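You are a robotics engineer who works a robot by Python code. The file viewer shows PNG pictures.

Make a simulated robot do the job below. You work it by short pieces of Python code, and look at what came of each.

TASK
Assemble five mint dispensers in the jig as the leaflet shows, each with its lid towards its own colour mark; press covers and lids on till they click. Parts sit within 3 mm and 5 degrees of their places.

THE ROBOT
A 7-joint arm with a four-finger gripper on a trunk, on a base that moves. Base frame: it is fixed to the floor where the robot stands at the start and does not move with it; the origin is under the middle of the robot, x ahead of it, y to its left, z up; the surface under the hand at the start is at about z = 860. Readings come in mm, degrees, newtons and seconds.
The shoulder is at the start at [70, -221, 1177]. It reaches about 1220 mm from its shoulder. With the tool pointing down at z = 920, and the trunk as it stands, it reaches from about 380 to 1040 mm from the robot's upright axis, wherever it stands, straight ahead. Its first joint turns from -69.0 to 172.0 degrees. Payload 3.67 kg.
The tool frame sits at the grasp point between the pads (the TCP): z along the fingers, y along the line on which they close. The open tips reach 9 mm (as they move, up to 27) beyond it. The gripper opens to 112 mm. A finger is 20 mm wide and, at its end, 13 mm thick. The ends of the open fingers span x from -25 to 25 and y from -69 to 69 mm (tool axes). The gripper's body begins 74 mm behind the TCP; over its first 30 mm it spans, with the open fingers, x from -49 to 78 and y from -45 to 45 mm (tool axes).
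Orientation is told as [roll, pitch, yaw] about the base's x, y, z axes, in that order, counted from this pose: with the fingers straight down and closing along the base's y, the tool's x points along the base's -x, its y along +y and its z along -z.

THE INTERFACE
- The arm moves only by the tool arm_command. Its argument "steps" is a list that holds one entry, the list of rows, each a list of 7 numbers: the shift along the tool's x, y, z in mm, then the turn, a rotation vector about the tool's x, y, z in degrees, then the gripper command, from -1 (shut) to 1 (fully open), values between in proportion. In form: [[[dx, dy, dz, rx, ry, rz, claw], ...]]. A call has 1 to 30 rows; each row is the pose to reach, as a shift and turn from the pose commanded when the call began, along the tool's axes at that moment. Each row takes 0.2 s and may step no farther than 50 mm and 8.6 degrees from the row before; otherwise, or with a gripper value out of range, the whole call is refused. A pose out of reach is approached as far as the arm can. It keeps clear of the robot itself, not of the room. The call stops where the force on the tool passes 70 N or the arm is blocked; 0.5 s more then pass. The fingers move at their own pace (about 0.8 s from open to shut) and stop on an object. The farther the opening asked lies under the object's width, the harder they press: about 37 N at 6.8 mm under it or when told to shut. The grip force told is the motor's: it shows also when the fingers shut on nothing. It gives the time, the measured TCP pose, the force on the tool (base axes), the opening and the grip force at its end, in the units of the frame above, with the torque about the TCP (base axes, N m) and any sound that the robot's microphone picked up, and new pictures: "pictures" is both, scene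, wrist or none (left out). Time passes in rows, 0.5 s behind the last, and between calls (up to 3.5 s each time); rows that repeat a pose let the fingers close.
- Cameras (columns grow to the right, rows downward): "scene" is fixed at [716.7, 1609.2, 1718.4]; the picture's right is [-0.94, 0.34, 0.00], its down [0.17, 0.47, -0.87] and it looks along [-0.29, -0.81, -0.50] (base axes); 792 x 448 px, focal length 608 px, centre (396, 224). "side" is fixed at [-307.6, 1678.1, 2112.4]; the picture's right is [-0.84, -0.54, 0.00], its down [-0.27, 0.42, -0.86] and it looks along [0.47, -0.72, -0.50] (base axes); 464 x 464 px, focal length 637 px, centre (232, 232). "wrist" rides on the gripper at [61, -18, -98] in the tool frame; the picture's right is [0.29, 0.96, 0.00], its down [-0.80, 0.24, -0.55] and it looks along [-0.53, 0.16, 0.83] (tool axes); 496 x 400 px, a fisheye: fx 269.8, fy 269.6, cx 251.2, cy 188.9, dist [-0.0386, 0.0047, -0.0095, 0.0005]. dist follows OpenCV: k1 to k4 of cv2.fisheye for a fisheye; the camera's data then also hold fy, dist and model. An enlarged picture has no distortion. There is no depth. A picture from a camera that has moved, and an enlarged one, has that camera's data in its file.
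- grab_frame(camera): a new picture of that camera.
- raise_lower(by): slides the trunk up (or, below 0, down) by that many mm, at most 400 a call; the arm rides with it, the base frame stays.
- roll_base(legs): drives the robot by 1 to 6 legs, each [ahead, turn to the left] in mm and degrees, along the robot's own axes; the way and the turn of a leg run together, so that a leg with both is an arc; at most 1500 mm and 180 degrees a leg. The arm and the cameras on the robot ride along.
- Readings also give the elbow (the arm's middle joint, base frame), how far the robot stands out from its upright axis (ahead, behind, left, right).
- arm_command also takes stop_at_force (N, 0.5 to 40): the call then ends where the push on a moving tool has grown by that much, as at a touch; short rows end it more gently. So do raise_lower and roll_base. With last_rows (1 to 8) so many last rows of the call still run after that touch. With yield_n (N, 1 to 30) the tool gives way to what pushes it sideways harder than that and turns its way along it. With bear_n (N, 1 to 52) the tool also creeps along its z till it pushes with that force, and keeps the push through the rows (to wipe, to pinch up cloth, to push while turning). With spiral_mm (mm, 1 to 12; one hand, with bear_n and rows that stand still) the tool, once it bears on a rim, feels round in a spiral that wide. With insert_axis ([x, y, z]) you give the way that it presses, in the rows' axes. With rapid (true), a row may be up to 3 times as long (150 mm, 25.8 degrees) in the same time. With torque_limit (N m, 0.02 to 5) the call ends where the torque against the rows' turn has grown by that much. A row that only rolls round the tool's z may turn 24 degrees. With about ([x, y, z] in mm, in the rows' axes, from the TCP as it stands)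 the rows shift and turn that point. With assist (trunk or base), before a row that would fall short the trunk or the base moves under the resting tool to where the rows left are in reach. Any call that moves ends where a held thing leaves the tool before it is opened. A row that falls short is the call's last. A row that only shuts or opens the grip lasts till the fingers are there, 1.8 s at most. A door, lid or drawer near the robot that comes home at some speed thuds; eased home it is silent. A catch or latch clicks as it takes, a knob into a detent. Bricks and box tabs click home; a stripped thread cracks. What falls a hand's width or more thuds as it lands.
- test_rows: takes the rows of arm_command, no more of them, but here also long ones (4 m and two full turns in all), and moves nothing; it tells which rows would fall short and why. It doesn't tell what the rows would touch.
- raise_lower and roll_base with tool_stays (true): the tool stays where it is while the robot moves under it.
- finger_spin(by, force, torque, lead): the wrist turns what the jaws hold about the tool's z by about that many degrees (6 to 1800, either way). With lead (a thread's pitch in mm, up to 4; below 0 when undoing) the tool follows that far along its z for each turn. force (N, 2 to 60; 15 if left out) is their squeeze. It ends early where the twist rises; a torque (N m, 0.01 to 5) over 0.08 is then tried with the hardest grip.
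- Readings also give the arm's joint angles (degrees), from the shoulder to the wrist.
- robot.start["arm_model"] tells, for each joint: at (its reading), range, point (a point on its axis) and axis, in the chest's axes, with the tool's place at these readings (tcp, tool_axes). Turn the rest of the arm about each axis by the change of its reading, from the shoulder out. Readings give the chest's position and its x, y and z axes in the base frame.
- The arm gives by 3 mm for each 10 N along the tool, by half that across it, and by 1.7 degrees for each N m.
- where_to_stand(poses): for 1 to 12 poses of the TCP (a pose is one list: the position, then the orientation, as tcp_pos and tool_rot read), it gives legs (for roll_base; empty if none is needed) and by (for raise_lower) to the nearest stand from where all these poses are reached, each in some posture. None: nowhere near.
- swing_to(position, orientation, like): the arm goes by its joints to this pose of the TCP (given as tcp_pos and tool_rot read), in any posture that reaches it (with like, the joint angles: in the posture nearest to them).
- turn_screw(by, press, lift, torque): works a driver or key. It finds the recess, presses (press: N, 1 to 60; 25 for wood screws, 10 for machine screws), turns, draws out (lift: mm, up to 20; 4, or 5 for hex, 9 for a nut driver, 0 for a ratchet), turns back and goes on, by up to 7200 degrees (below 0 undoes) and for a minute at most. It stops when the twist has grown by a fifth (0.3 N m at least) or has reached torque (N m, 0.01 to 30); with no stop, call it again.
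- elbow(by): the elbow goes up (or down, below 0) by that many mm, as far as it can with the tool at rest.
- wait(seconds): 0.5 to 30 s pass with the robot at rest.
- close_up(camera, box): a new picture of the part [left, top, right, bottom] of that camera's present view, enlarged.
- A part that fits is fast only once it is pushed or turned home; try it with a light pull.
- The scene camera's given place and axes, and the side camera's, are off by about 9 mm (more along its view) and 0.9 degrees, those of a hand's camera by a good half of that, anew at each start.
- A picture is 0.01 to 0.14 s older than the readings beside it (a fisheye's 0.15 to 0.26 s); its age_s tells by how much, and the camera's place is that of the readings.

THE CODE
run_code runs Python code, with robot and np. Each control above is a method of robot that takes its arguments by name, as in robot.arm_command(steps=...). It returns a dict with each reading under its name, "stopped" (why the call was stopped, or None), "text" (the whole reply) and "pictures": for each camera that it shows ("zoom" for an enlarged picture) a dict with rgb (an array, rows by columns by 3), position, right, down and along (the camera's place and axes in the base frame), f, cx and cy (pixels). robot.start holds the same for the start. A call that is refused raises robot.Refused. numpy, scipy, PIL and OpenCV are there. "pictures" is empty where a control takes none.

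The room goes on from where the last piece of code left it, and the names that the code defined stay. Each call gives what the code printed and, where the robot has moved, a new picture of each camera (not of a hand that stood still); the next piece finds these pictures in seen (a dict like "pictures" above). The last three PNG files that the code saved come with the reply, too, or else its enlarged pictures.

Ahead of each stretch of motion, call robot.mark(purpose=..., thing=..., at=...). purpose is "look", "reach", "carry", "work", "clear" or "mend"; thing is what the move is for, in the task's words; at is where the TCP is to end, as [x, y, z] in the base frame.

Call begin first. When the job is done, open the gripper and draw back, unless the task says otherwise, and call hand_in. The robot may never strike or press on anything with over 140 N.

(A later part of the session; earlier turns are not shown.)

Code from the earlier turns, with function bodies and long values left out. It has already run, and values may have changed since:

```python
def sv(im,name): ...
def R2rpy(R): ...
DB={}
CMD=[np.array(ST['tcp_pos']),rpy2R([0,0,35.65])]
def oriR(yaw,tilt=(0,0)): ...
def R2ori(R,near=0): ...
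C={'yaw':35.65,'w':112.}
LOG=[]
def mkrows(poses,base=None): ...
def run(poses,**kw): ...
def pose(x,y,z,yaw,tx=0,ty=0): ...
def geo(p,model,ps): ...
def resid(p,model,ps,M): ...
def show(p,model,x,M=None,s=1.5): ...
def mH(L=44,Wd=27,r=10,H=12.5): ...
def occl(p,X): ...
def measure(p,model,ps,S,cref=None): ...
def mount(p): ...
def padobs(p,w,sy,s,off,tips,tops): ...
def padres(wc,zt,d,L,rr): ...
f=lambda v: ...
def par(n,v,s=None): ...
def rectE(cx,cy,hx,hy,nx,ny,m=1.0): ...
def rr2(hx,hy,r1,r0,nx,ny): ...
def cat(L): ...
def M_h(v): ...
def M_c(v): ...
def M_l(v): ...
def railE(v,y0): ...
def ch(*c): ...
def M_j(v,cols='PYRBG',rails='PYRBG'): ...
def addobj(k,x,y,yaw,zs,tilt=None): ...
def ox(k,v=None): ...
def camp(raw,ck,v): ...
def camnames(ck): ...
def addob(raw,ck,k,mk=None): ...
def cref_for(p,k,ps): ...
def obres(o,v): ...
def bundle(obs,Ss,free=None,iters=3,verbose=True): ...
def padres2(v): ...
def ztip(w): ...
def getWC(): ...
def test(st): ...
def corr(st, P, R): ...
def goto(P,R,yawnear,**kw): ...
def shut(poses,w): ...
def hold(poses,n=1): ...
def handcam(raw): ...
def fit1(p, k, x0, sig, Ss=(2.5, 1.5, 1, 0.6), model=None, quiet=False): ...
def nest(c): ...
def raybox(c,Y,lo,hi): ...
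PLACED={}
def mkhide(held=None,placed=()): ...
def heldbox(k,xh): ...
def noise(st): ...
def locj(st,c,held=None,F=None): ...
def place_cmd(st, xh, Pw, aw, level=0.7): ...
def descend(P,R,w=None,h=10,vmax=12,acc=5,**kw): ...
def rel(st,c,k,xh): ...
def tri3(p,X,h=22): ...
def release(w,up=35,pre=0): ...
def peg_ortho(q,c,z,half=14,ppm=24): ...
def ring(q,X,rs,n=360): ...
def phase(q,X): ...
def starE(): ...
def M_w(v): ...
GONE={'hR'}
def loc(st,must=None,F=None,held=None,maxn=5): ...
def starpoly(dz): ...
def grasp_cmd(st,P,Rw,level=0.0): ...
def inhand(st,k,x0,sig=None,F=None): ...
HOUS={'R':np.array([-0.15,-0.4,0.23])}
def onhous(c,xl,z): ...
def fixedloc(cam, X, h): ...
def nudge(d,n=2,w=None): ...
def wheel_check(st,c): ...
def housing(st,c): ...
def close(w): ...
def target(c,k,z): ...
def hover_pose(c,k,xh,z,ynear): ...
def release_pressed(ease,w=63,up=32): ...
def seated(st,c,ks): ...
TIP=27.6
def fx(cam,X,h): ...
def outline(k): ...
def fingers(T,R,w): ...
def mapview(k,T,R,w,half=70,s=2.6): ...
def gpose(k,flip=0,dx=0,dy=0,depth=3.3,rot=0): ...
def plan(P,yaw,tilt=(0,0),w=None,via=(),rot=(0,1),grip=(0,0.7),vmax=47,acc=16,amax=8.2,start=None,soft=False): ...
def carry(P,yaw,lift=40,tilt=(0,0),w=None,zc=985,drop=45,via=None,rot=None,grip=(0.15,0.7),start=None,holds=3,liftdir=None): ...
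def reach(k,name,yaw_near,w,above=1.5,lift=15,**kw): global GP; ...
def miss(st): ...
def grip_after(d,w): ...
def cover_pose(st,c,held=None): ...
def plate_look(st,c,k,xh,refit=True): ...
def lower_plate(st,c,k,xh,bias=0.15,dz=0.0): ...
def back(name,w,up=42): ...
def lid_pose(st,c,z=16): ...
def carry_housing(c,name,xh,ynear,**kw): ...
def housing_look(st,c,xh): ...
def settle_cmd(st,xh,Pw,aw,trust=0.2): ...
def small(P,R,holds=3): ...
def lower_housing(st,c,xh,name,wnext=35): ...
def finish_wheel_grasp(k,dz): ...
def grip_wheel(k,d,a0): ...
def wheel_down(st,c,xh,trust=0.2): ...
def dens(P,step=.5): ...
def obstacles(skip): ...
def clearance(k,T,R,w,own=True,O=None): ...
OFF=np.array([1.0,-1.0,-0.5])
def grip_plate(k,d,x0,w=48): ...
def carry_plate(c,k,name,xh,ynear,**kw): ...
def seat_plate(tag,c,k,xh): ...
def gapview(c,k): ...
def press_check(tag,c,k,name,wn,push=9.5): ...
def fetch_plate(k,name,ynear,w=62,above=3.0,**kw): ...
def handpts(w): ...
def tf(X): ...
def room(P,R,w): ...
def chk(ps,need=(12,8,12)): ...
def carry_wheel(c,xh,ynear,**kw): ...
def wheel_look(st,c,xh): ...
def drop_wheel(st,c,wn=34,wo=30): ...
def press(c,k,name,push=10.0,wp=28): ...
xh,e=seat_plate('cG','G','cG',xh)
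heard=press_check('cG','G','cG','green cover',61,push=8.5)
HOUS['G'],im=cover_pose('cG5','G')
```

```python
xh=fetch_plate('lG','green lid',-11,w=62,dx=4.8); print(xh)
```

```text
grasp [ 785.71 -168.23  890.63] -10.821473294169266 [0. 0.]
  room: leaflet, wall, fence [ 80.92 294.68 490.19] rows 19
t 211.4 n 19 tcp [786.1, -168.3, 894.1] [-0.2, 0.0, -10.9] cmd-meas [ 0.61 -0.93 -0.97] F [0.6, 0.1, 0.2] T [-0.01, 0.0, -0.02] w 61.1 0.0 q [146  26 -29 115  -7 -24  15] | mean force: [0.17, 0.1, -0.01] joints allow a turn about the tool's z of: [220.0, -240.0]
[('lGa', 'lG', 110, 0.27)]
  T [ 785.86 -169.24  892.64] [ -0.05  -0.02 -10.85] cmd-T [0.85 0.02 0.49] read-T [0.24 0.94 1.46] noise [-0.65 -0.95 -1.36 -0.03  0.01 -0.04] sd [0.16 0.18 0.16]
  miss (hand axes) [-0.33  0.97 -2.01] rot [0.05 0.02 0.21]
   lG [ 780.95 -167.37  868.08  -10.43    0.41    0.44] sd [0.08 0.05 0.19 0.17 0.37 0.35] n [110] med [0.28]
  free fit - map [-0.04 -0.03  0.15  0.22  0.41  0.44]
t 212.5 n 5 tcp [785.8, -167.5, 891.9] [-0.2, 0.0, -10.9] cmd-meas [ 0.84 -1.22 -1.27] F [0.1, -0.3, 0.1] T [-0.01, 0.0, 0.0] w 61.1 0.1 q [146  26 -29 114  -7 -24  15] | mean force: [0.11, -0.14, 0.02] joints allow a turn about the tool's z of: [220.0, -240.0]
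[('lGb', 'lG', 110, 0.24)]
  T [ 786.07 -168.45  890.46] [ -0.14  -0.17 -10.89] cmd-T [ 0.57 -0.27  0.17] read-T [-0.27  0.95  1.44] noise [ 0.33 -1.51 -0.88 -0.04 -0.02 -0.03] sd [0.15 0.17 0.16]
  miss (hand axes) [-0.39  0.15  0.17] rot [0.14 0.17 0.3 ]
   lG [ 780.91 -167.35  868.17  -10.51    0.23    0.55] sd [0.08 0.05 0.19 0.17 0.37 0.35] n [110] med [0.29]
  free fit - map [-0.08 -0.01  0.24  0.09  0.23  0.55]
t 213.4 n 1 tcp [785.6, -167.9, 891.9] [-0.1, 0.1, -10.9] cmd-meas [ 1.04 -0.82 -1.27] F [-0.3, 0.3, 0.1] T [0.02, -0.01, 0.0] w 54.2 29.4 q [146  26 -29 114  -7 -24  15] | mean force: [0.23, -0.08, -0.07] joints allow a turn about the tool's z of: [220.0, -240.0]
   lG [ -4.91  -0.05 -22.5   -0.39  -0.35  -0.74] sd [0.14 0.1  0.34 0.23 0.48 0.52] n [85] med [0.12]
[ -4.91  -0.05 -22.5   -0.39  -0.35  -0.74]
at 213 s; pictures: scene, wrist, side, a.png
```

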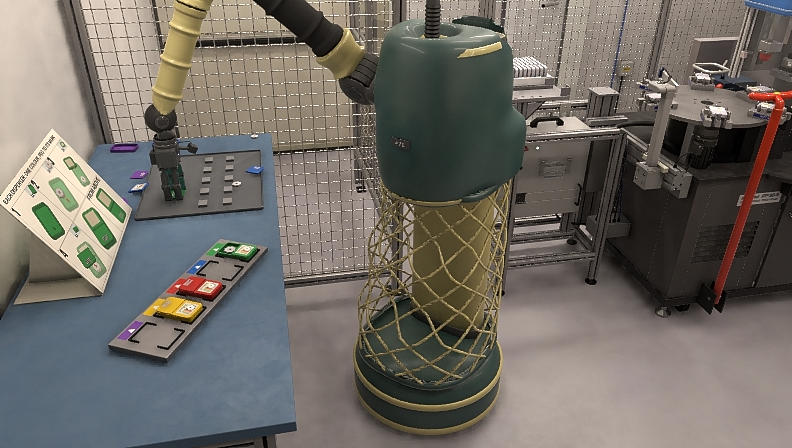

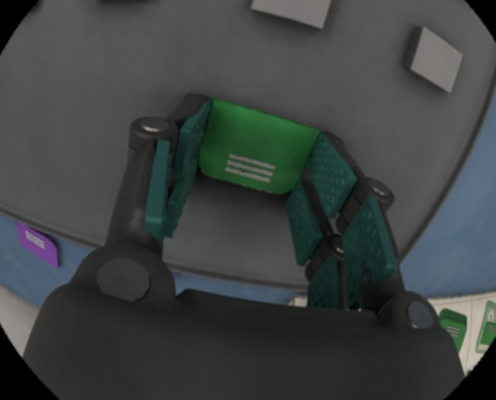

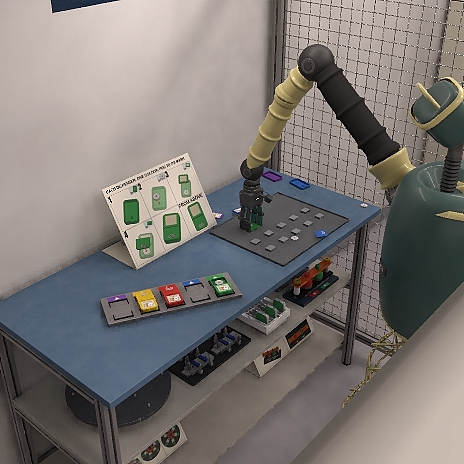

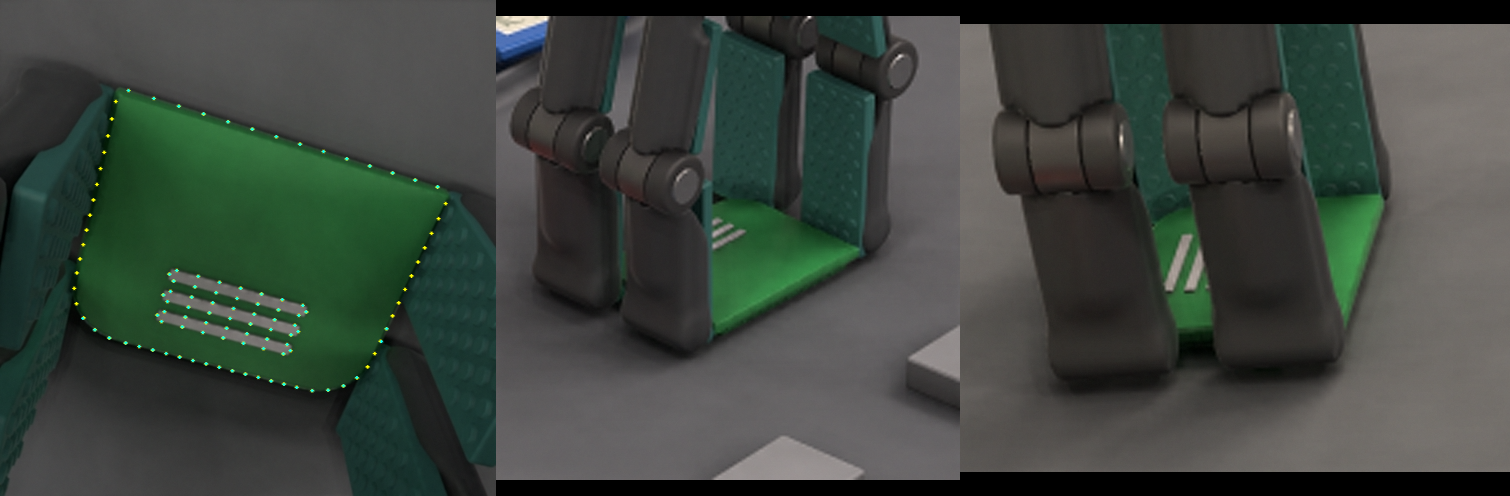

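```python
carry_plate('G','lG','green lid',xh,-36.5)
xh,e=seat_plate('lG','G','lG',xh)
```

```text
room: leaflet, wall, fence [ 87.84 294.83 490.67] rows 18
t 217.1 n 18 tcp [674.1, 226.0, 919.3] [0.0, 0.0, -36.2] cmd-meas [ 0.49 -1.1  -1.06] F [-0.2, -0.1, 0.4] T [0.01, -0.04, 0.03] w 54.2 28.7 q [140  -9  -5 114  21 -28  55] | mean force: [0.01, 0.31, 0.1] joints allow a turn about the tool's z of: [30.0, -300.0]
   lG [ -4.83  -0.05 -22.58  -0.35  -0.38  -0.87] sd [0.15 0.08 0.29 0.24 0.37 0.4 ] n [59] med [0.16]
[('lG1', 'j', 126, 0.21), ('lG1', 'j', 86, 0.14)]
  T [673.93 225.85 918.15] [  0.11  -0.21 -36.23] cmd-T [ 0.66 -0.95  0.09] read-T [0.17 0.15 1.15] noise [-0.32  0.05 -1.31 -0.06  0.02  0.05]
  in nest frame [23.26 -0.13 21.3  -0.23 -0.95 -0.09]
   cG [634.24 255.23 889.55 143.34  -0.02   0.01] sd [0.03 0.03 0.13 0.1  0.19 0.19] n [52] med [0.03]
  housing by cover [-0.19 -0.16 -0.12]
  part - seat [0.35 0.08 6.  ] yaw 0.035543604069573576
  shift [-0.21  0.06 -6.  ]
t 218.7 n 7 tcp [673.3, 226.7, 913.6] [0.0, 0.0, -36.2] cmd-meas [ 1.09 -1.74 -1.36] F [-0.7, -0.1, 0.2] T [0.01, 0.01, -0.01] w 54.2 29.0 q [139  -9  -5 114  21 -28  55] | mean force: [0.13, 0.14, -0.27] joints allow a turn about the tool's z of: [40.0, -300.0]
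   lG [ -4.59  -0.01 -22.95  -0.13  -0.02  -0.16] sd [0.14 0.08 0.27 0.22 0.34 0.33] n [75] med [0.14]
[('lG3', 'j', 127, 0.24), ('lG3', 'j', 86, 0.19)]
  T [672.83 226.1  913.58] [  0.06  -0.15 -36.21] cmd-T [ 1.56 -1.15 -1.33] read-T [0.47 0.6  0.02] noise [-0.7   0.69  0.29 -0.02 -0.04  0.  ]
  in nest frame [22.2  -0.6  16.72 -0.28 -0.89 -0.07]
   cG [633.9  255.34 889.61 143.24  -0.01   0.01] sd [0.03 0.03 0.13 0.11 0.19 0.19] n [52] med [0.02]
  housing by cover [-0.54 -0.31 -0.22]
  part - seat [-0.36 -0.2   1.42] yaw 0.15498268992374165
  in nest frame [22.2  -0.6  16.72 -0.28 -0.89 -0.07]
at 219 s; pictures: scene, wrist, side, b.png, a.png
```

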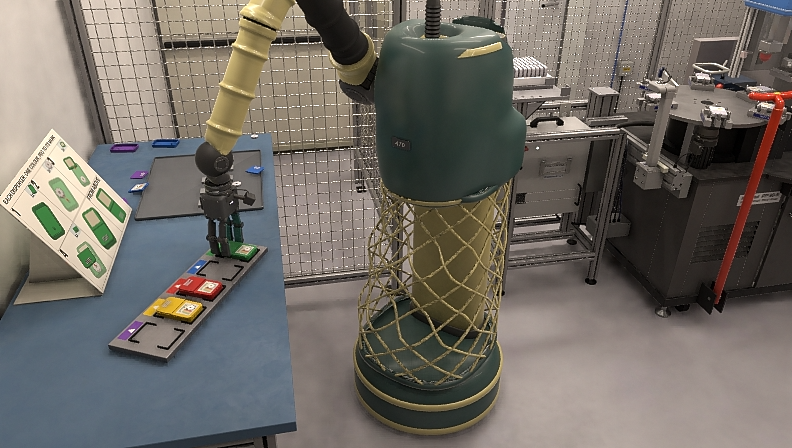

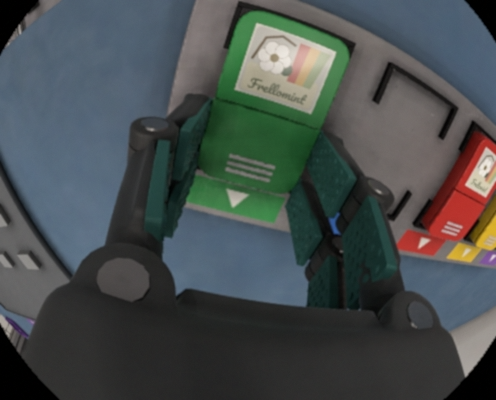

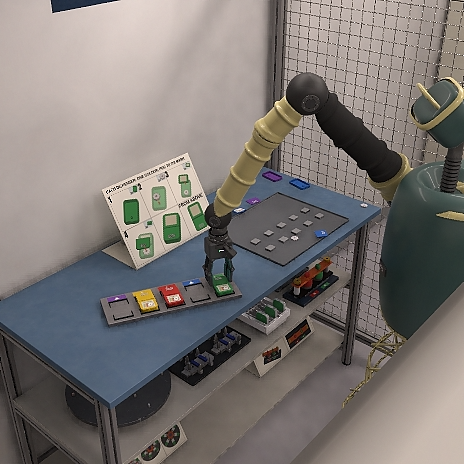

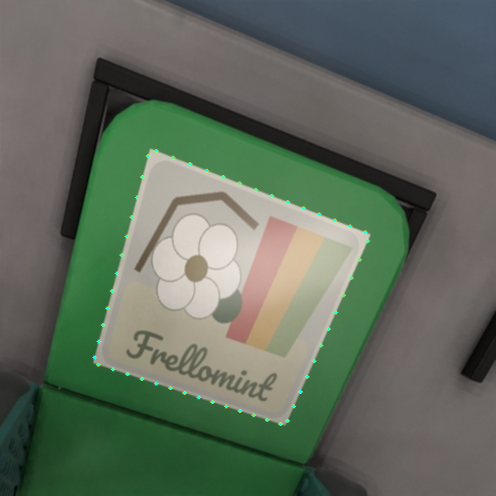

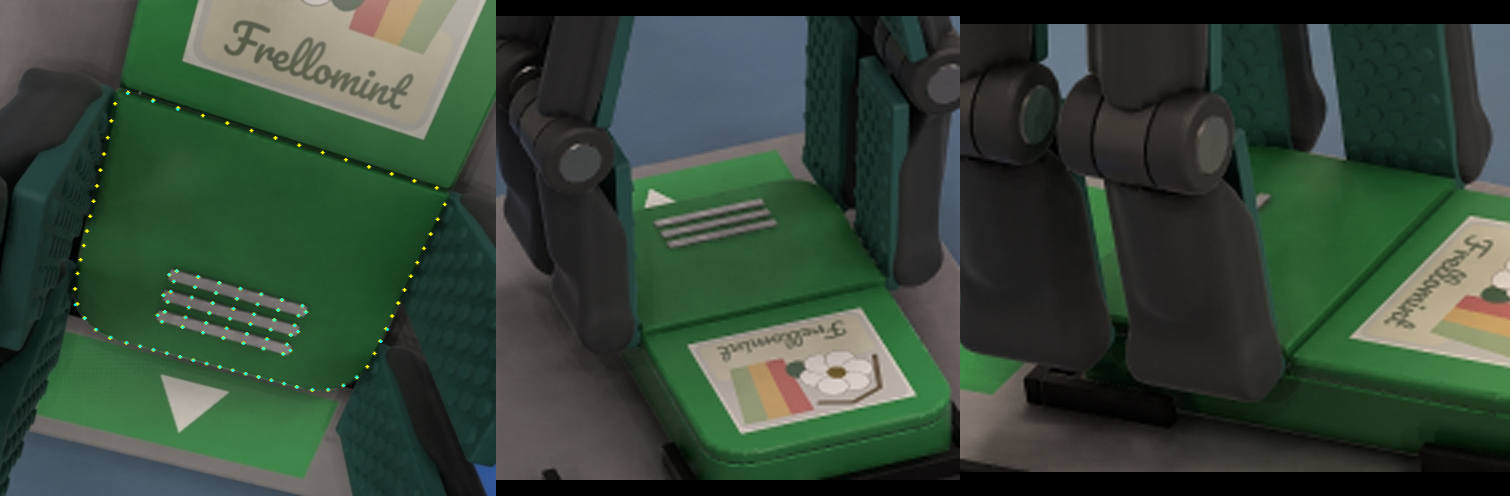

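```python
heard=press_check('lG','G','lG','green lid',61,push=9.5); print(heard)
```

```text
t 222.2 n 14 tcp [672.6, 226.1, 916.8] [0.0, 0.1, -36.1] cmd-meas [ 1.23 -0.84 -9.71] F [-0.3, -1.3, 23.0] T [0.05, 0.2, 0.03] w 28.2 0.3 q [140  -9  -5 113  21 -28  55] | mean force: [-0.76, -0.65, 23.59] joints allow a turn about the tool's z of: [40.0, -300.0] heard: snap
[('lG4', 'j', 132, 0.22), ('lG4', 'j', 90, 0.19)]
  T [672.33 226.7  917.08] [  0.19   0.06 -36.22] cmd-T [ 1.5  -1.44 -9.99] read-T [ 0.27 -0.6  -0.28] noise [-0.73 -0.7  -0.22 -0.04 -0.03  0.03]
  tcp above jig 42.73592892740419
t 223.5 n 6 tcp [672.8, 226.7, 950.4] [0.0, 0.2, -36.1] cmd-meas [ 1.03 -1.44 -1.31] F [0.8, -0.5, -0.2] T [-0.03, 0.01, -0.01] w 61.5 0.1 q [143  -9  -5 114  21 -31  55] | joints allow a turn about the tool's z of: [20.0, -300.0]
[('lG5', 'j', 179, 0.22), ('lG5', 'j', 112, 0.16)]
  T [670.94 225.68 947.86] [  0.26   0.26 -36.21] cmd-T [ 2.9  -0.42  1.24] read-T [1.86 1.02 2.54] noise [ 0.18  0.17 -2.85 -0.08  0.05  0.07]
   cG [634.13 255.17 889.75 143.24  -0.    -0.01] sd [0.03 0.03 0.15 0.11 0.19 0.2 ] n [52] med [0.03]
  housing by cover [-0.25 -0.31 -0.22]
True
at 224 s; pictures: scene, wrist, side, a.png
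```

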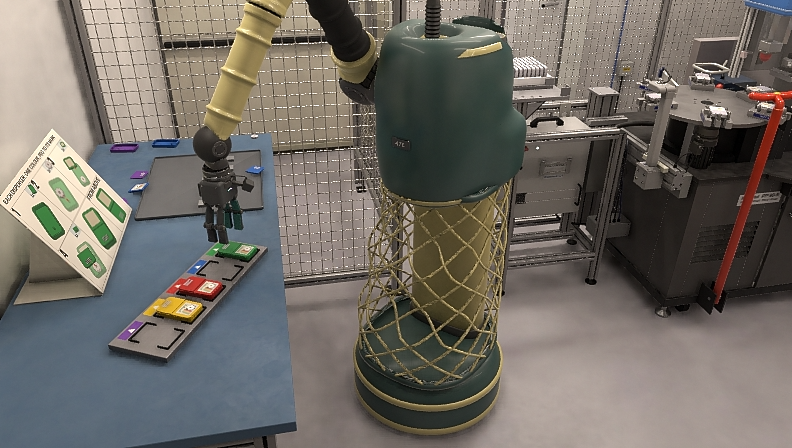

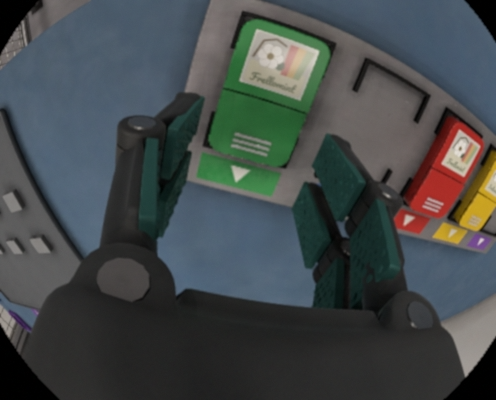

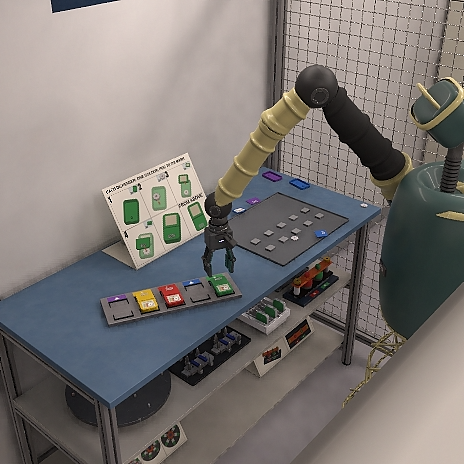

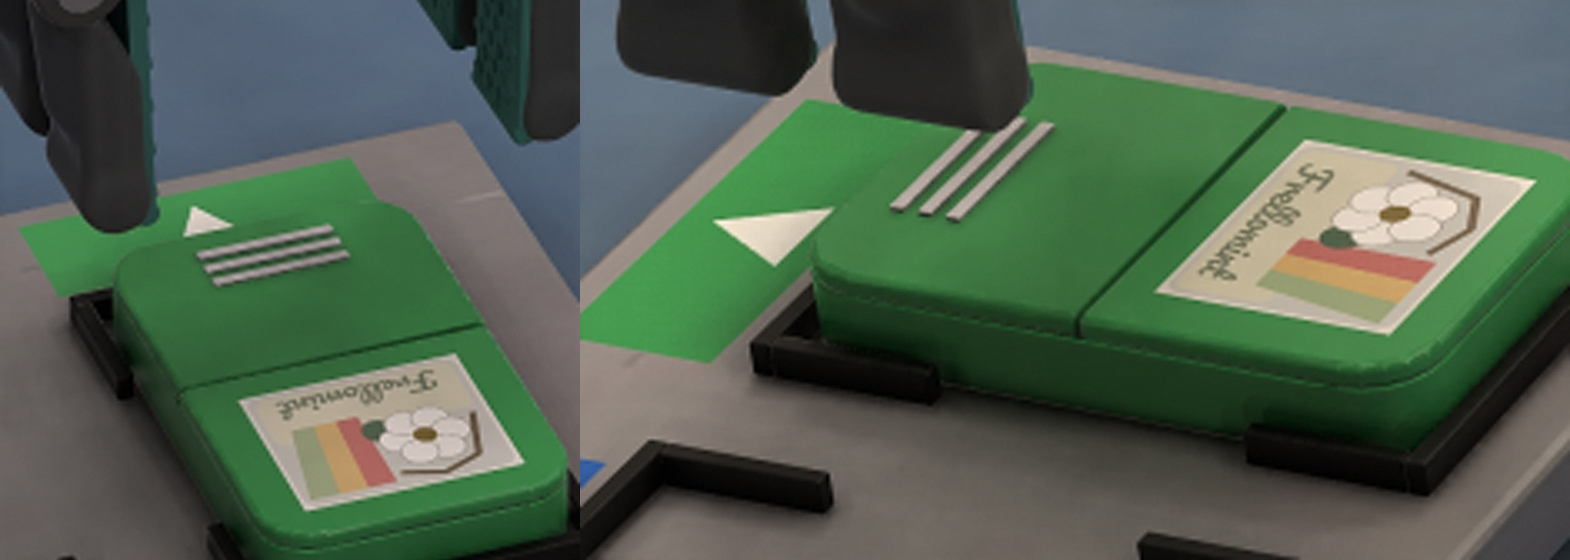

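```python
sv(np.vstack([gapview('R','lR'),gapview('Y','lY')]),'a.png')
for k in ('hB','hP','cB','lB','cP','lP','w2','w3'): print(k,ox(k))
for flip in(0,1):
    T,R=gpose('hB',flip,depth=5); print(T,R2ori(R,0),clearance('hB',T,R,66),room(T,R,66))
```

```text
hB [ 801.81 -607.97  870.18  160.08    0.      0.  ]
hP [ 941.1  -609.55  870.18  -17.02    0.      0.  ]
cB [ 890.87 -250.71  871.31 -120.25    2.28   14.69]
lB [ 530.93 -261.43  872.29 -141.31    1.27    8.5 ]
cP [ 951.69 -173.86  864.09  105.05    0.      0.  ]
lP [ 890.17 -362.63  863.99  156.54    0.      0.  ]
w2 [ 487.52 -578.56  864.11  -21.68    0.      0.  ]
w3 [ 602.04 -183.32  868.05   12.59    0.      0.  ]
[ 801.81 -607.97  890.88] (np.float64(160.08045859205333), array([0., 0.])) {'hB': 6.0} [450.78 167.92  54.67]
[ 801.81 -607.97  890.88] (np.float64(-19.919541407946724), array([0., 0.])) {'hB': 6.0} [450.78 215.85  54.67]
at 224 s; pictures: a.png
```

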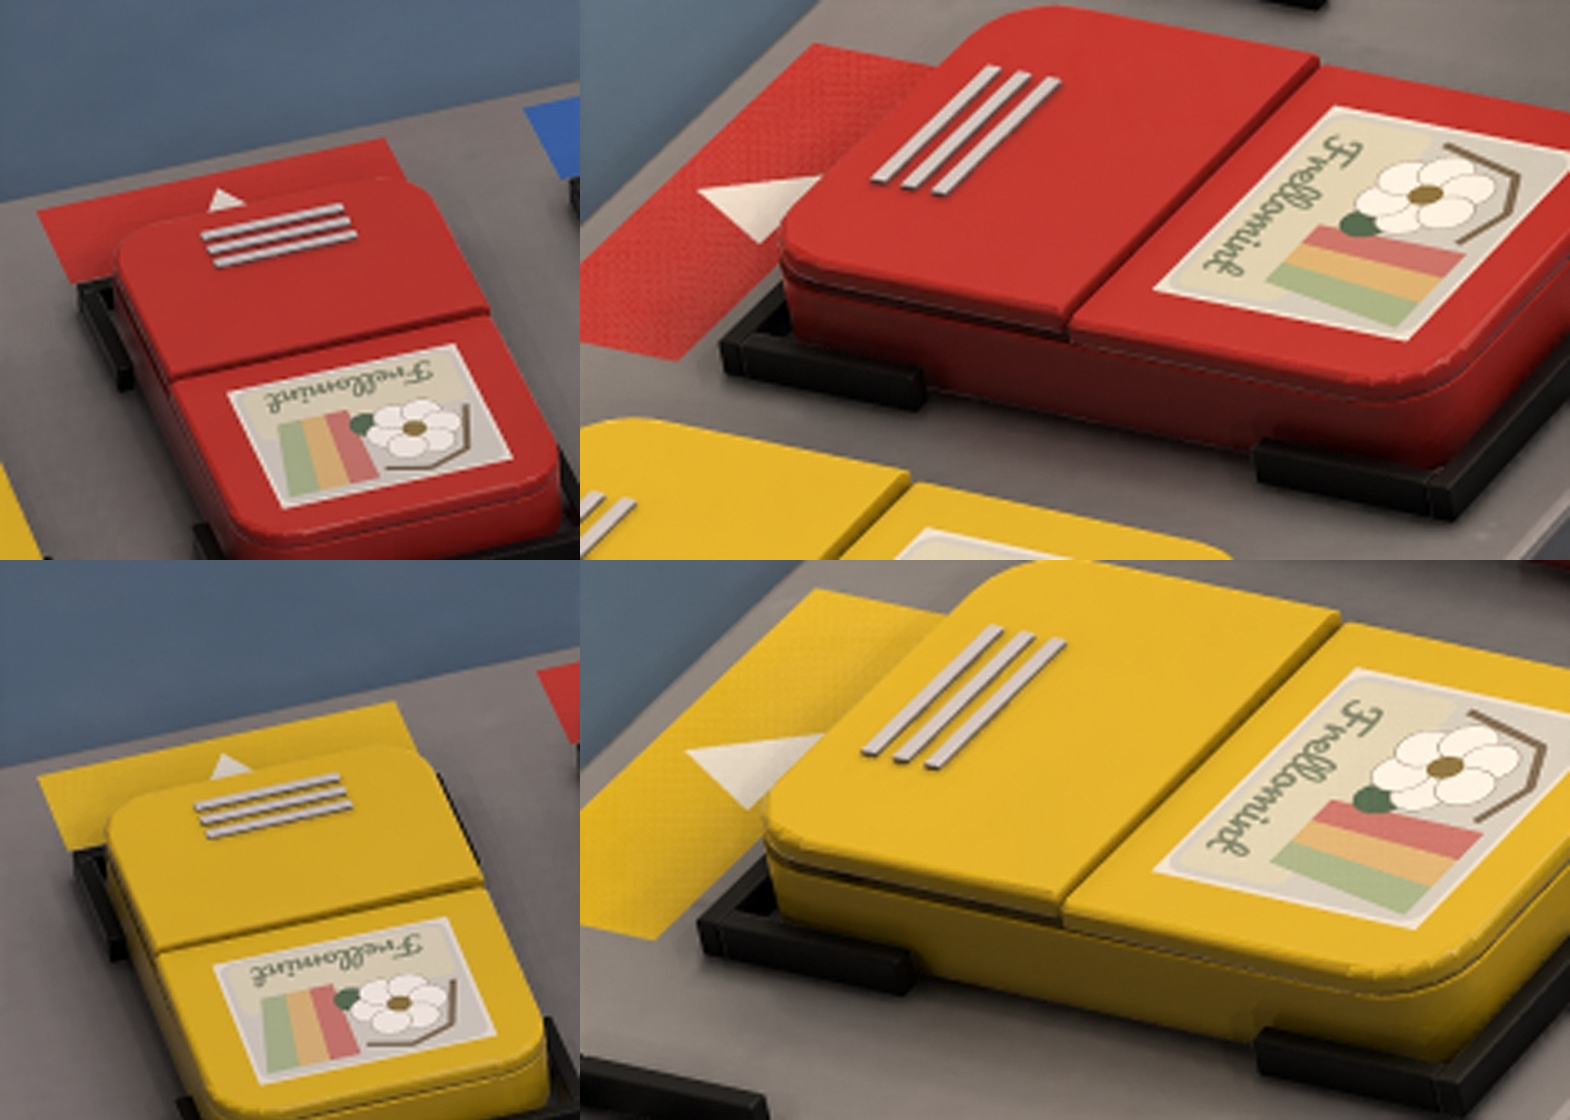

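```python
zj=nest('R')[0][2]
print([k for k in DB if k[:2] in('lR','lY','cR','cY')])
for k in DB:
    if k[:2] in('lR','lY','cR','cY','lG','cG'):
        try: T,Rt=test(k); print(k,(T[2]-zj).round(2),R2rpy(Rt).round(2))
        except Exception as e: print(k,'-')
for i in list(range(16,34))+list(range(48,60)):
    print(i,[l for l in LOG[i].split('\n') if l.startswith(('heard','clock','force:','tcp_pos','mean force','grip_width'))])
```

```text
['cRa', 'cRb', 'cRc', 'cR1', 'cR2', 'cR3', 'cR4', 'cR5', 'cR6', 'cR7', 'lRa', 'lRb', 'lR1', 'lR2', 'lR3', 'lR4', 'lR5', 'lR6', 'lR7', 'lR8', 'cYa', 'cYb', 'cYc', 'cY1', 'cY3', 'cY4', 'cY5', 'lYa', 'lYb', 'lYc', 'lY1', 'lY3', 'lY4', 'lY5']
cRa 30.19 [ 0.13  0.09 53.67]
cRb 12.45 [ 0.2   0.08 53.68]
cRc 12.36 [ 0.31  0.19 53.76]
cR1 44.64 [  0.01  -0.07 -36.31]
cR2 40.73 [ -0.01   0.01 -36.67]
cR3 37.9 [ -0.24  -0.17 -36.14]
cR4 36.86 [ -0.19  -0.12 -36.24]
cR5 67.65 [  0.04  -0.02 -36.21]
cR6 42.68 [ -0.05  -0.18 -36.29]
cR7 73.74 [ -0.18  -0.03 -36.27]
lRa 16.39 [   0.18   -0.21 -116.36]
lRb 17.42 [   0.09   -0.22 -116.48]
lR1 44.16 [ -0.06  -0.28 -36.63]
lR2 39.44 [ -0.02  -0.21 -36.65]
lR3 43.71 [  0.17  -0.12 -36.61]
lR4 43.48 [  0.38   0.04 -36.63]
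lR5 47.41 [ -0.05  -0.07 -36.67]
lR6 40.9 [ -0.02   0.07 -36.62]
lR7 43.04 [ -0.1    0.15 -36.6 ]
lR8 71.34 [  0.02  -0.11 -36.59]
cYa 19.45 [  0.06  -0.08 -24.06]
cYb 12.01 [  0.08  -0.16 -24.11]
cYc 12.81 [  0.2   -0.17 -24.09]
cY1 43.71 [ -0.23  -0.02 -36.97]
cY3 38.34 [ -0.19  -0.12 -36.96]
cY4 42.94 [ -0.08  -0.24 -37.01]
cY5 75.18 [ -0.14  -0.19 -37.07]
lYa 18.06 [  0.18  -0.32 -99.44]
lYb 16.89 [  0.14  -0.24 -99.44]
lYc 19.02 [  0.17  -0.2  -99.54]
lY1 44.39 [ -0.23   0.02 -36.58]
lY3 39.55 [ -0.22   0.05 -36.64]
lY4 43.84 [  0.07   0.13 -36.61]
lY5 73.57 [  0.06   0.11 -36.53]
cGa 22.44 [  8.22  -3.42 100.35]
cGb 20.22 [  8.06  -3.33 100.34]
cGc 20.16 [  8.    -3.19 100.67]
cG0 45.62 [  1.44   1.4  -37.08]
cG1 45.62 [  1.44   1.4  -37.08]
cG3 38.84 [  1.47   1.35 -37.04]
cG4 43.04 [ -0.02  -0.21 -36.72]
cG5 75.78 [ -0.08  -0.23 -36.78]
lGa 18.3 [ -0.05  -0.02 -10.85]
lGb 16.12 [ -0.14  -0.17 -10.89]
lGc 17.0 [ -0.05  -0.06 -10.86]
lG1 43.81 [  0.11  -0.21 -36.23]
lG3 39.23 [  0.06  -0.15 -36.21]
lG4 42.74 [  0.19   0.06 -36.22]
lG5 73.51 [  0.26   0.26 -36.21]
16 ['clock: 48.0', 'tcp_pos: [732.2, 389.4, 915.8]', 'force: [0.8, -0.6, 0.5]', 'mean force: [0.03, 0.27, -0.29]', 'grip_width: 54.0']
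17 ['clock: 49.7', 'tcp_pos: [733.9, 392.6, 913.6]', 'force: [0.1, -0.6, 6.5]', 'mean force: [-0.84, -0.29, 6.56]', 'grip_width: 54.0']
18 ['clock: 51.4', 'tcp_pos: [732.3, 390.6, 912.1]', 'force: [-2.4, -2.5, 19.0]', 'mean force: [-2.45, -0.92, 20.5]', 'grip_width: 54.0', 'heard: snap']
19 ['clock: 53.8', 'tcp_pos: [733.6, 391.3, 943.5]', 'force: [-0.3, 0.9, -0.4]', 'grip_width: 63.2', 'heard: pop']
20 ['clock: 56.1', 'tcp_pos: [733.6, 390.0, 916.6]', 'force: [-2.4, -0.2, 18.9]', 'mean force: [-2.04, -1.05, 18.63]', 'grip_width: 26.4', 'heard: snap']
21 ['clock: 57.5', 'tcp_pos: [733.6, 390.5, 951.1]', 'force: [-0.7, 0.2, -0.6]', 'grip_width: 65.8']
22 ['clock: 61.5', 'tcp_pos: [835.8, -97.3, 891.9]', 'force: [-0.3, -0.3, 1.1]', 'mean force: [0.34, 0.1, -0.39]', 'grip_width: 63.6']
23 ['clock: 62.9', 'tcp_pos: [834.5, -100.2, 892.2]', 'force: [0.8, 0.7, 1.1]', 'mean force: [-0.24, 0.0, 0.23]', 'grip_width: 53.8']
24 ['clock: 67.0', 'tcp_pos: [773.1, 360.3, 918.7]', 'force: [-0.8, 0.7, 0.0]', 'mean force: [0.18, -0.01, -0.59]', 'grip_width: 53.8']
25 ['clock: 68.5', 'tcp_pos: [772.7, 359.4, 915.0]', 'force: [0.6, -0.8, 2.6]', 'mean force: [0.28, -0.21, 1.76]', 'grip_width: 53.8']
26 ['clock: 72.3', 'tcp_pos: [773.8, 361.2, 919.0]', 'force: [-2.0, -2.2, 26.0]', 'mean force: [-1.61, -1.67, 25.75]', 'grip_width: 28.3', 'heard: snap']
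27 ['clock: 73.6', 'tcp_pos: [773.8, 361.1, 918.9]', 'force: [-1.4, 0.3, 34.0]', 'mean force: [-2.05, 0.27, 33.22]', 'grip_width: 29.0']
28 ['clock: 74.9', 'tcp_pos: [773.8, 360.3, 922.5]', 'force: [-0.6, 0.2, -0.8]', 'mean force: [-0.13, 0.02, 0.01]', 'grip_width: 61.2']
29 ['clock: 77.2', 'tcp_pos: [775.1, 361.0, 916.3]', 'force: [-0.4, 0.6, -0.6]', 'mean force: [-0.98, 0.47, -0.4]', 'grip_width: 54.0']
30 ['clock: 80.3', 'tcp_pos: [773.9, 359.6, 918.5]', 'force: [-1.0, 0.1, -1.1]', 'mean force: [-0.67, 0.7, -0.47]', 'grip_width: 54.0']
31 ['clock: 82.6', 'tcp_pos: [773.8, 360.1, 946.5]', 'force: [-0.2, 0.8, 0.0]', 'grip_width: 65.4']
32 ['clock: 88.8', 'tcp_pos: [915.7, -439.7, 891.2]', 'force: [0.0, 0.0, -0.5]', 'mean force: [-0.09, -0.04, -0.01]', 'grip_width: 65.4']
33 ['clock: 90.2', 'tcp_pos: [914.7, -437.8, 892.7]', 'force: [-1.9, 0.3, -0.3]', 'mean force: [0.16, 0.0, -0.08]', 'grip_width: 53.9']
48 ['clock: 129.1', 'tcp_pos: [782.8, 461.3, 919.5]', 'force: [-0.2, 0.0, -0.1]', 'mean force: [-0.1, -0.2, -0.37]', 'grip_width: 54.1']
49 ['clock: 130.6', 'tcp_pos: [781.4, 461.2, 914.0]', 'force: [0.5, -1.1, 2.7]', 'mean force: [0.0, -0.23, 2.35]', 'grip_width: 54.1']
50 ['clock: 134.1', 'tcp_pos: [784.4, 458.1, 917.6]', 'force: [-0.2, -2.2, 18.4]', 'mean force: [0.12, -2.05, 18.05]', 'grip_width: 28.2', 'heard: snap']
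51 ['clock: 135.6', 'tcp_pos: [783.7, 459.2, 950.7]', 'force: [0.5, 0.1, -0.5]', 'grip_width: 61.7']
52 ['clock: 140.7', 'tcp_pos: [770.3, -320.2, 893.8]', 'force: [0.5, 0.3, -0.5]', 'mean force: [-0.08, 0.05, -0.09]', 'grip_width: 61.7']
53 ['clock: 141.8', 'tcp_pos: [770.1, -319.5, 891.0]', 'force: [0.3, 0.2, 0.8]', 'mean force: [-0.04, 0.25, 0.54]', 'grip_width: 61.7']
54 ['clock: 142.6', 'tcp_pos: [770.4, -320.0, 891.2]', 'force: [0.0, -0.3, 1.0]', 'mean force: [0.47, 0.04, 0.26]', 'grip_width: 54.1']
55 ['clock: 147.9', 'tcp_pos: [823.6, 429.2, 919.0]', 'force: [0.0, 0.7, 0.6]', 'mean force: [-0.25, -0.32, -0.11]', 'grip_width: 54.1']
56 ['clock: 149.4', 'tcp_pos: [825.0, 429.0, 915.3]', 'force: [0.7, 0.2, 2.0]', 'mean force: [0.42, 0.44, 2.94]', 'grip_width: 54.1']
57 ['clock: 153.1', 'tcp_pos: [821.6, 428.8, 918.2]', 'force: [-1.4, -1.2, 22.3]', 'mean force: [-0.84, -1.25, 21.39]', 'grip_width: 28.3', 'heard: snap']
58 ['clock: 154.4', 'tcp_pos: [823.5, 429.4, 949.3]', 'force: [1.0, 0.0, 0.1]', 'grip_width: 66.5']
59 ['clock: 160.8', 'tcp_pos: [1009.4, -386.4, 918.9]', 'force: [-0.6, 0.0, -0.4]', 'grip_width: 61.1']
at 224 s; pictures: none, as the robot has not moved
```

```python
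reach('hB','blue housing',-20,66,above=2.0,depth=5.0)
d,p=miss('hBa'); sv(tri3(p,ox('hB')[:3],20),'a.png')
```

```text
grasp [ 801.81 -607.97  890.88] -19.919541407946724 [0. 0.]
  room: leaflet, wall, fence [159.78 215.85  54.67] rows 27
t 229.9 n 27 tcp [801.6, -607.5, 892.2] [-0.2, 0.3, -20.1] cmd-meas [ 1.21 -1.47  0.18] F [-0.4, 0.4, -0.9] T [0.03, -0.03, -0.02] w 64.9 0.1 q [155  46 -64  90   8 -38 -22] | mean force: [0.04, 0.02, 0.0] joints allow a turn about the tool's z of: [230.0, -160.0]
[('hBa', 'hB', 96, 0.15)]
  T [ 801.76 -607.72  892.06] [ -0.14   0.18 -20.13] cmd-T [ 1.04 -1.25  0.32] read-T [-0.16  0.22  0.14] noise [-0.54 -1.3   0.49 -0.03 -0.01  0.03] sd [0.16 0.17 0.14]
  miss (hand axes) [ 0.12 -0.22 -1.18] rot [ 0.14 -0.18  0.14]
   hB [ 801.82 -607.97  870.21  159.93   -0.07    0.14] sd [0.06 0.05 0.16 0.1  0.34 0.3 ] n [96] med [0.08]
  free fit - map [ 0.02 -0.    0.04 -0.08 -0.07  0.14]
at 230 s; pictures: scene, wrist, side, a.png
```

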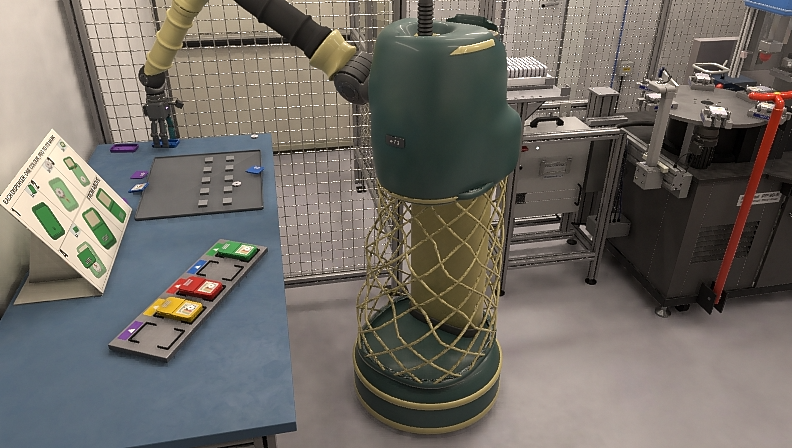

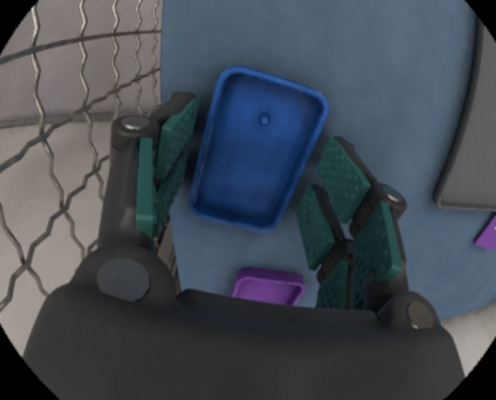

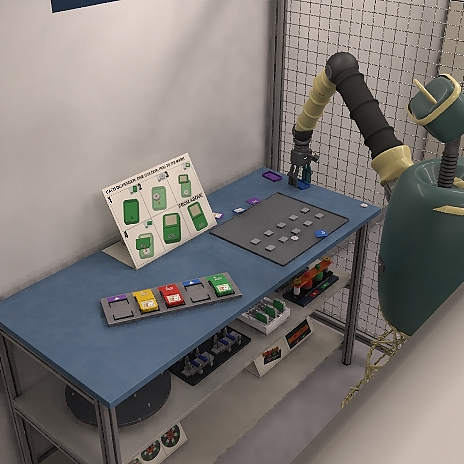

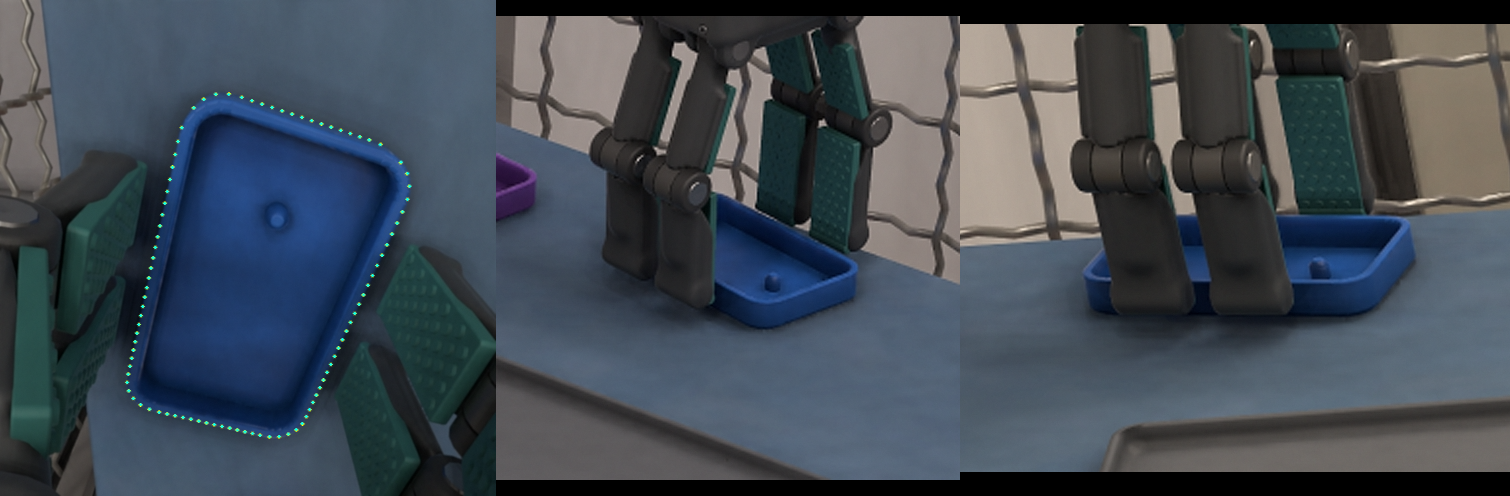

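```python
run(grip_after([0,0,-1.0],49)); GONE.add('hB')
xh,im,p=inhand('hBb','hB',[0,0,-21,180,0,0]); print(xh); sv(im,'a.png')
Pn,an=nest('B'); yw=an-xh[3]; yw=143.5+(yw-143.5+180)%360-180; P=Pn+[0,0,12.1+8]-pose(0,0,0,yw)[1]@xh[:3]+OFF
ps=carry(P,yw); r=np.array([room(p_[0]-OFF,p_[1],p_[2]) for p_ in ps]); print(len(ps),r.min(0))
print(np.array([np.r_[p_[0],p_[3]] for p_ in ps]).round(1)); print(robot.test_rows(steps=[mkrows(ps[:30])])['text'])
```

```text
t 232.0 n 4 tcp [800.1, -607.5, 893.0] [-0.1, -0.1, -20.0] cmd-meas [ 2.71 -1.47 -1.62] F [-0.1, 0.5, 0.3] T [0.0, 0.0, 0.01] w 54.1 22.1 q [155  46 -64  91   8 -38 -23] | mean force: [-0.14, 0.11, 0.13] joints allow a turn about the tool's z of: [230.0, -160.0]
   hB [ -2.4   -0.04 -19.03 180.13  -0.14   0.42] sd [0.05 0.08 0.15 0.12 0.33 0.23] n [58] med [0.09]
[ -2.4   -0.04 -19.03 180.13  -0.14   0.42]
30 [144.32 215.85  58.19]
[[ 802.8 -609.   902.9  -19.9]
 [ 802.6 -607.2  927.9  -17.7]
 [ 798.4 -569.5  938.5  -10.7]
 [ 793.6 -525.9  945.4   -2.8]
 [ 788.7 -482.2  951.     5. ]
 [ 783.8 -438.4  956.    12.9]
 [ 779.  -394.6  960.6   20.7]
 [ 774.1 -350.7  964.9   28.6]
 [ 769.2 -306.8  968.6   36.4]
 [ 764.3 -262.8  971.8   44.3]
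 [ 759.4 -218.8  974.4   52.1]
 [ 754.5 -174.8  976.5   60. ]
 [ 749.6 -130.7  978.    67.8]
 [ 744.7  -86.7  978.9   75.7]
 [ 739.8  -42.6  979.3   83.5]
 [ 734.9    1.5  979.2   91.4]
 [ 730.    45.6  978.5   99.2]
 [ 725.1   89.6  977.2  107.1]
 [ 720.2  133.7  975.5  114.9]
 [ 715.3  177.7  973.4  122.8]
 [ 710.4  221.7  970.6  130.6]
 [ 705.5  265.6  966.4  138.5]
 [ 701.2  304.4  958.9  143.3]
 [ 700.5  310.6  935.5  143.3]
 [ 700.5  310.6  921.1  143.3]
 [ 700.5  310.6  914.9  143.3]
 [ 700.5  310.6  913.   143.3]
 [ 700.5  310.6  913.   143.3]
 [ 700.5  310.6  913.   143.3]
 [ 700.5  310.6  913.   143.3]]
every row is in reach
at 232 s; pictures: scene, wrist, side, a.png
```

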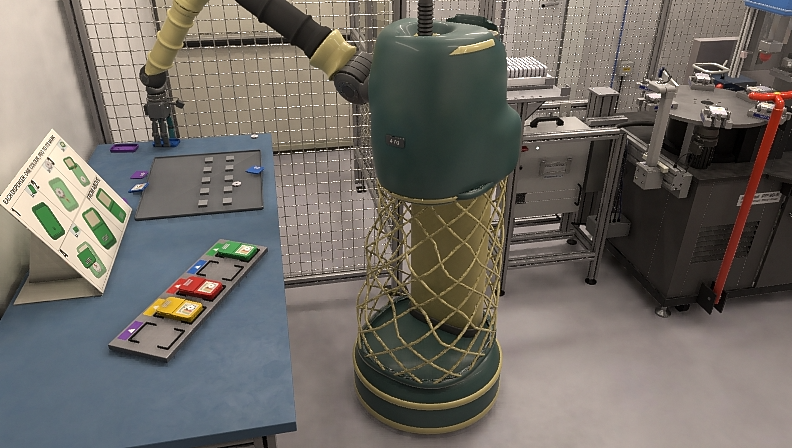

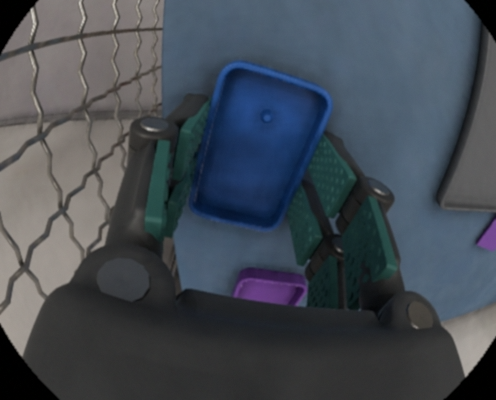

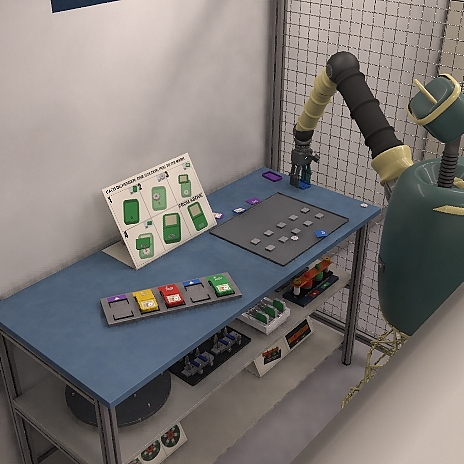

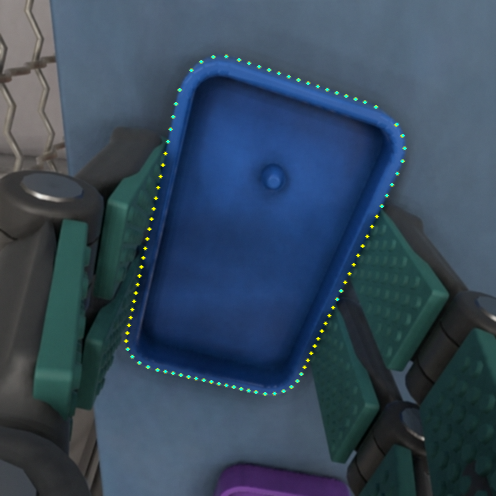

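```python
carry_housing('B','blue housing',xh,143.5)
xh,e=housing_look('nB1','B',xh)
```

```text
room: leaflet, wall, fence [144.32 215.85  58.19] rows 30
t 238.9 n 30 tcp [699.4, 310.3, 914.3] [-0.1, 0.0, 143.5] cmd-meas [ 1.09  0.26 -1.32] F [0.3, 0.1, -0.2] T [0.0, 0.01, -0.02] w 54.1 21.8 q [133   9  16 102 -30 -36 -79] | mean force: [-0.18, 0.13, -0.16] joints allow a turn about the tool's z of: [140.0, -120.0]
   hB [ -2.36   0.3  -20.11 180.67   0.49   1.96] sd [0.05 0.08 0.16 0.13 0.35 0.22] n [58] med [0.27]
[('nB1', 'j', 123, 0.16), ('nB1', 'j', 99, 0.11), ('nB1', 'j', 45, 0.18)]
  T [699.6  311.55 913.76] [  0.11  -0.09 143.43] cmd-T [ 0.89 -0.99 -0.78] read-T [-0.2  -1.25  0.54] noise [ 0.46 -0.08  0.12 -0.01 -0.01 -0.06]
  in nest frame [ 0.02 -0.31 19.3  -0.63 -1.86  0.64]
at 239 s; pictures: scene, wrist, side, a.png
```

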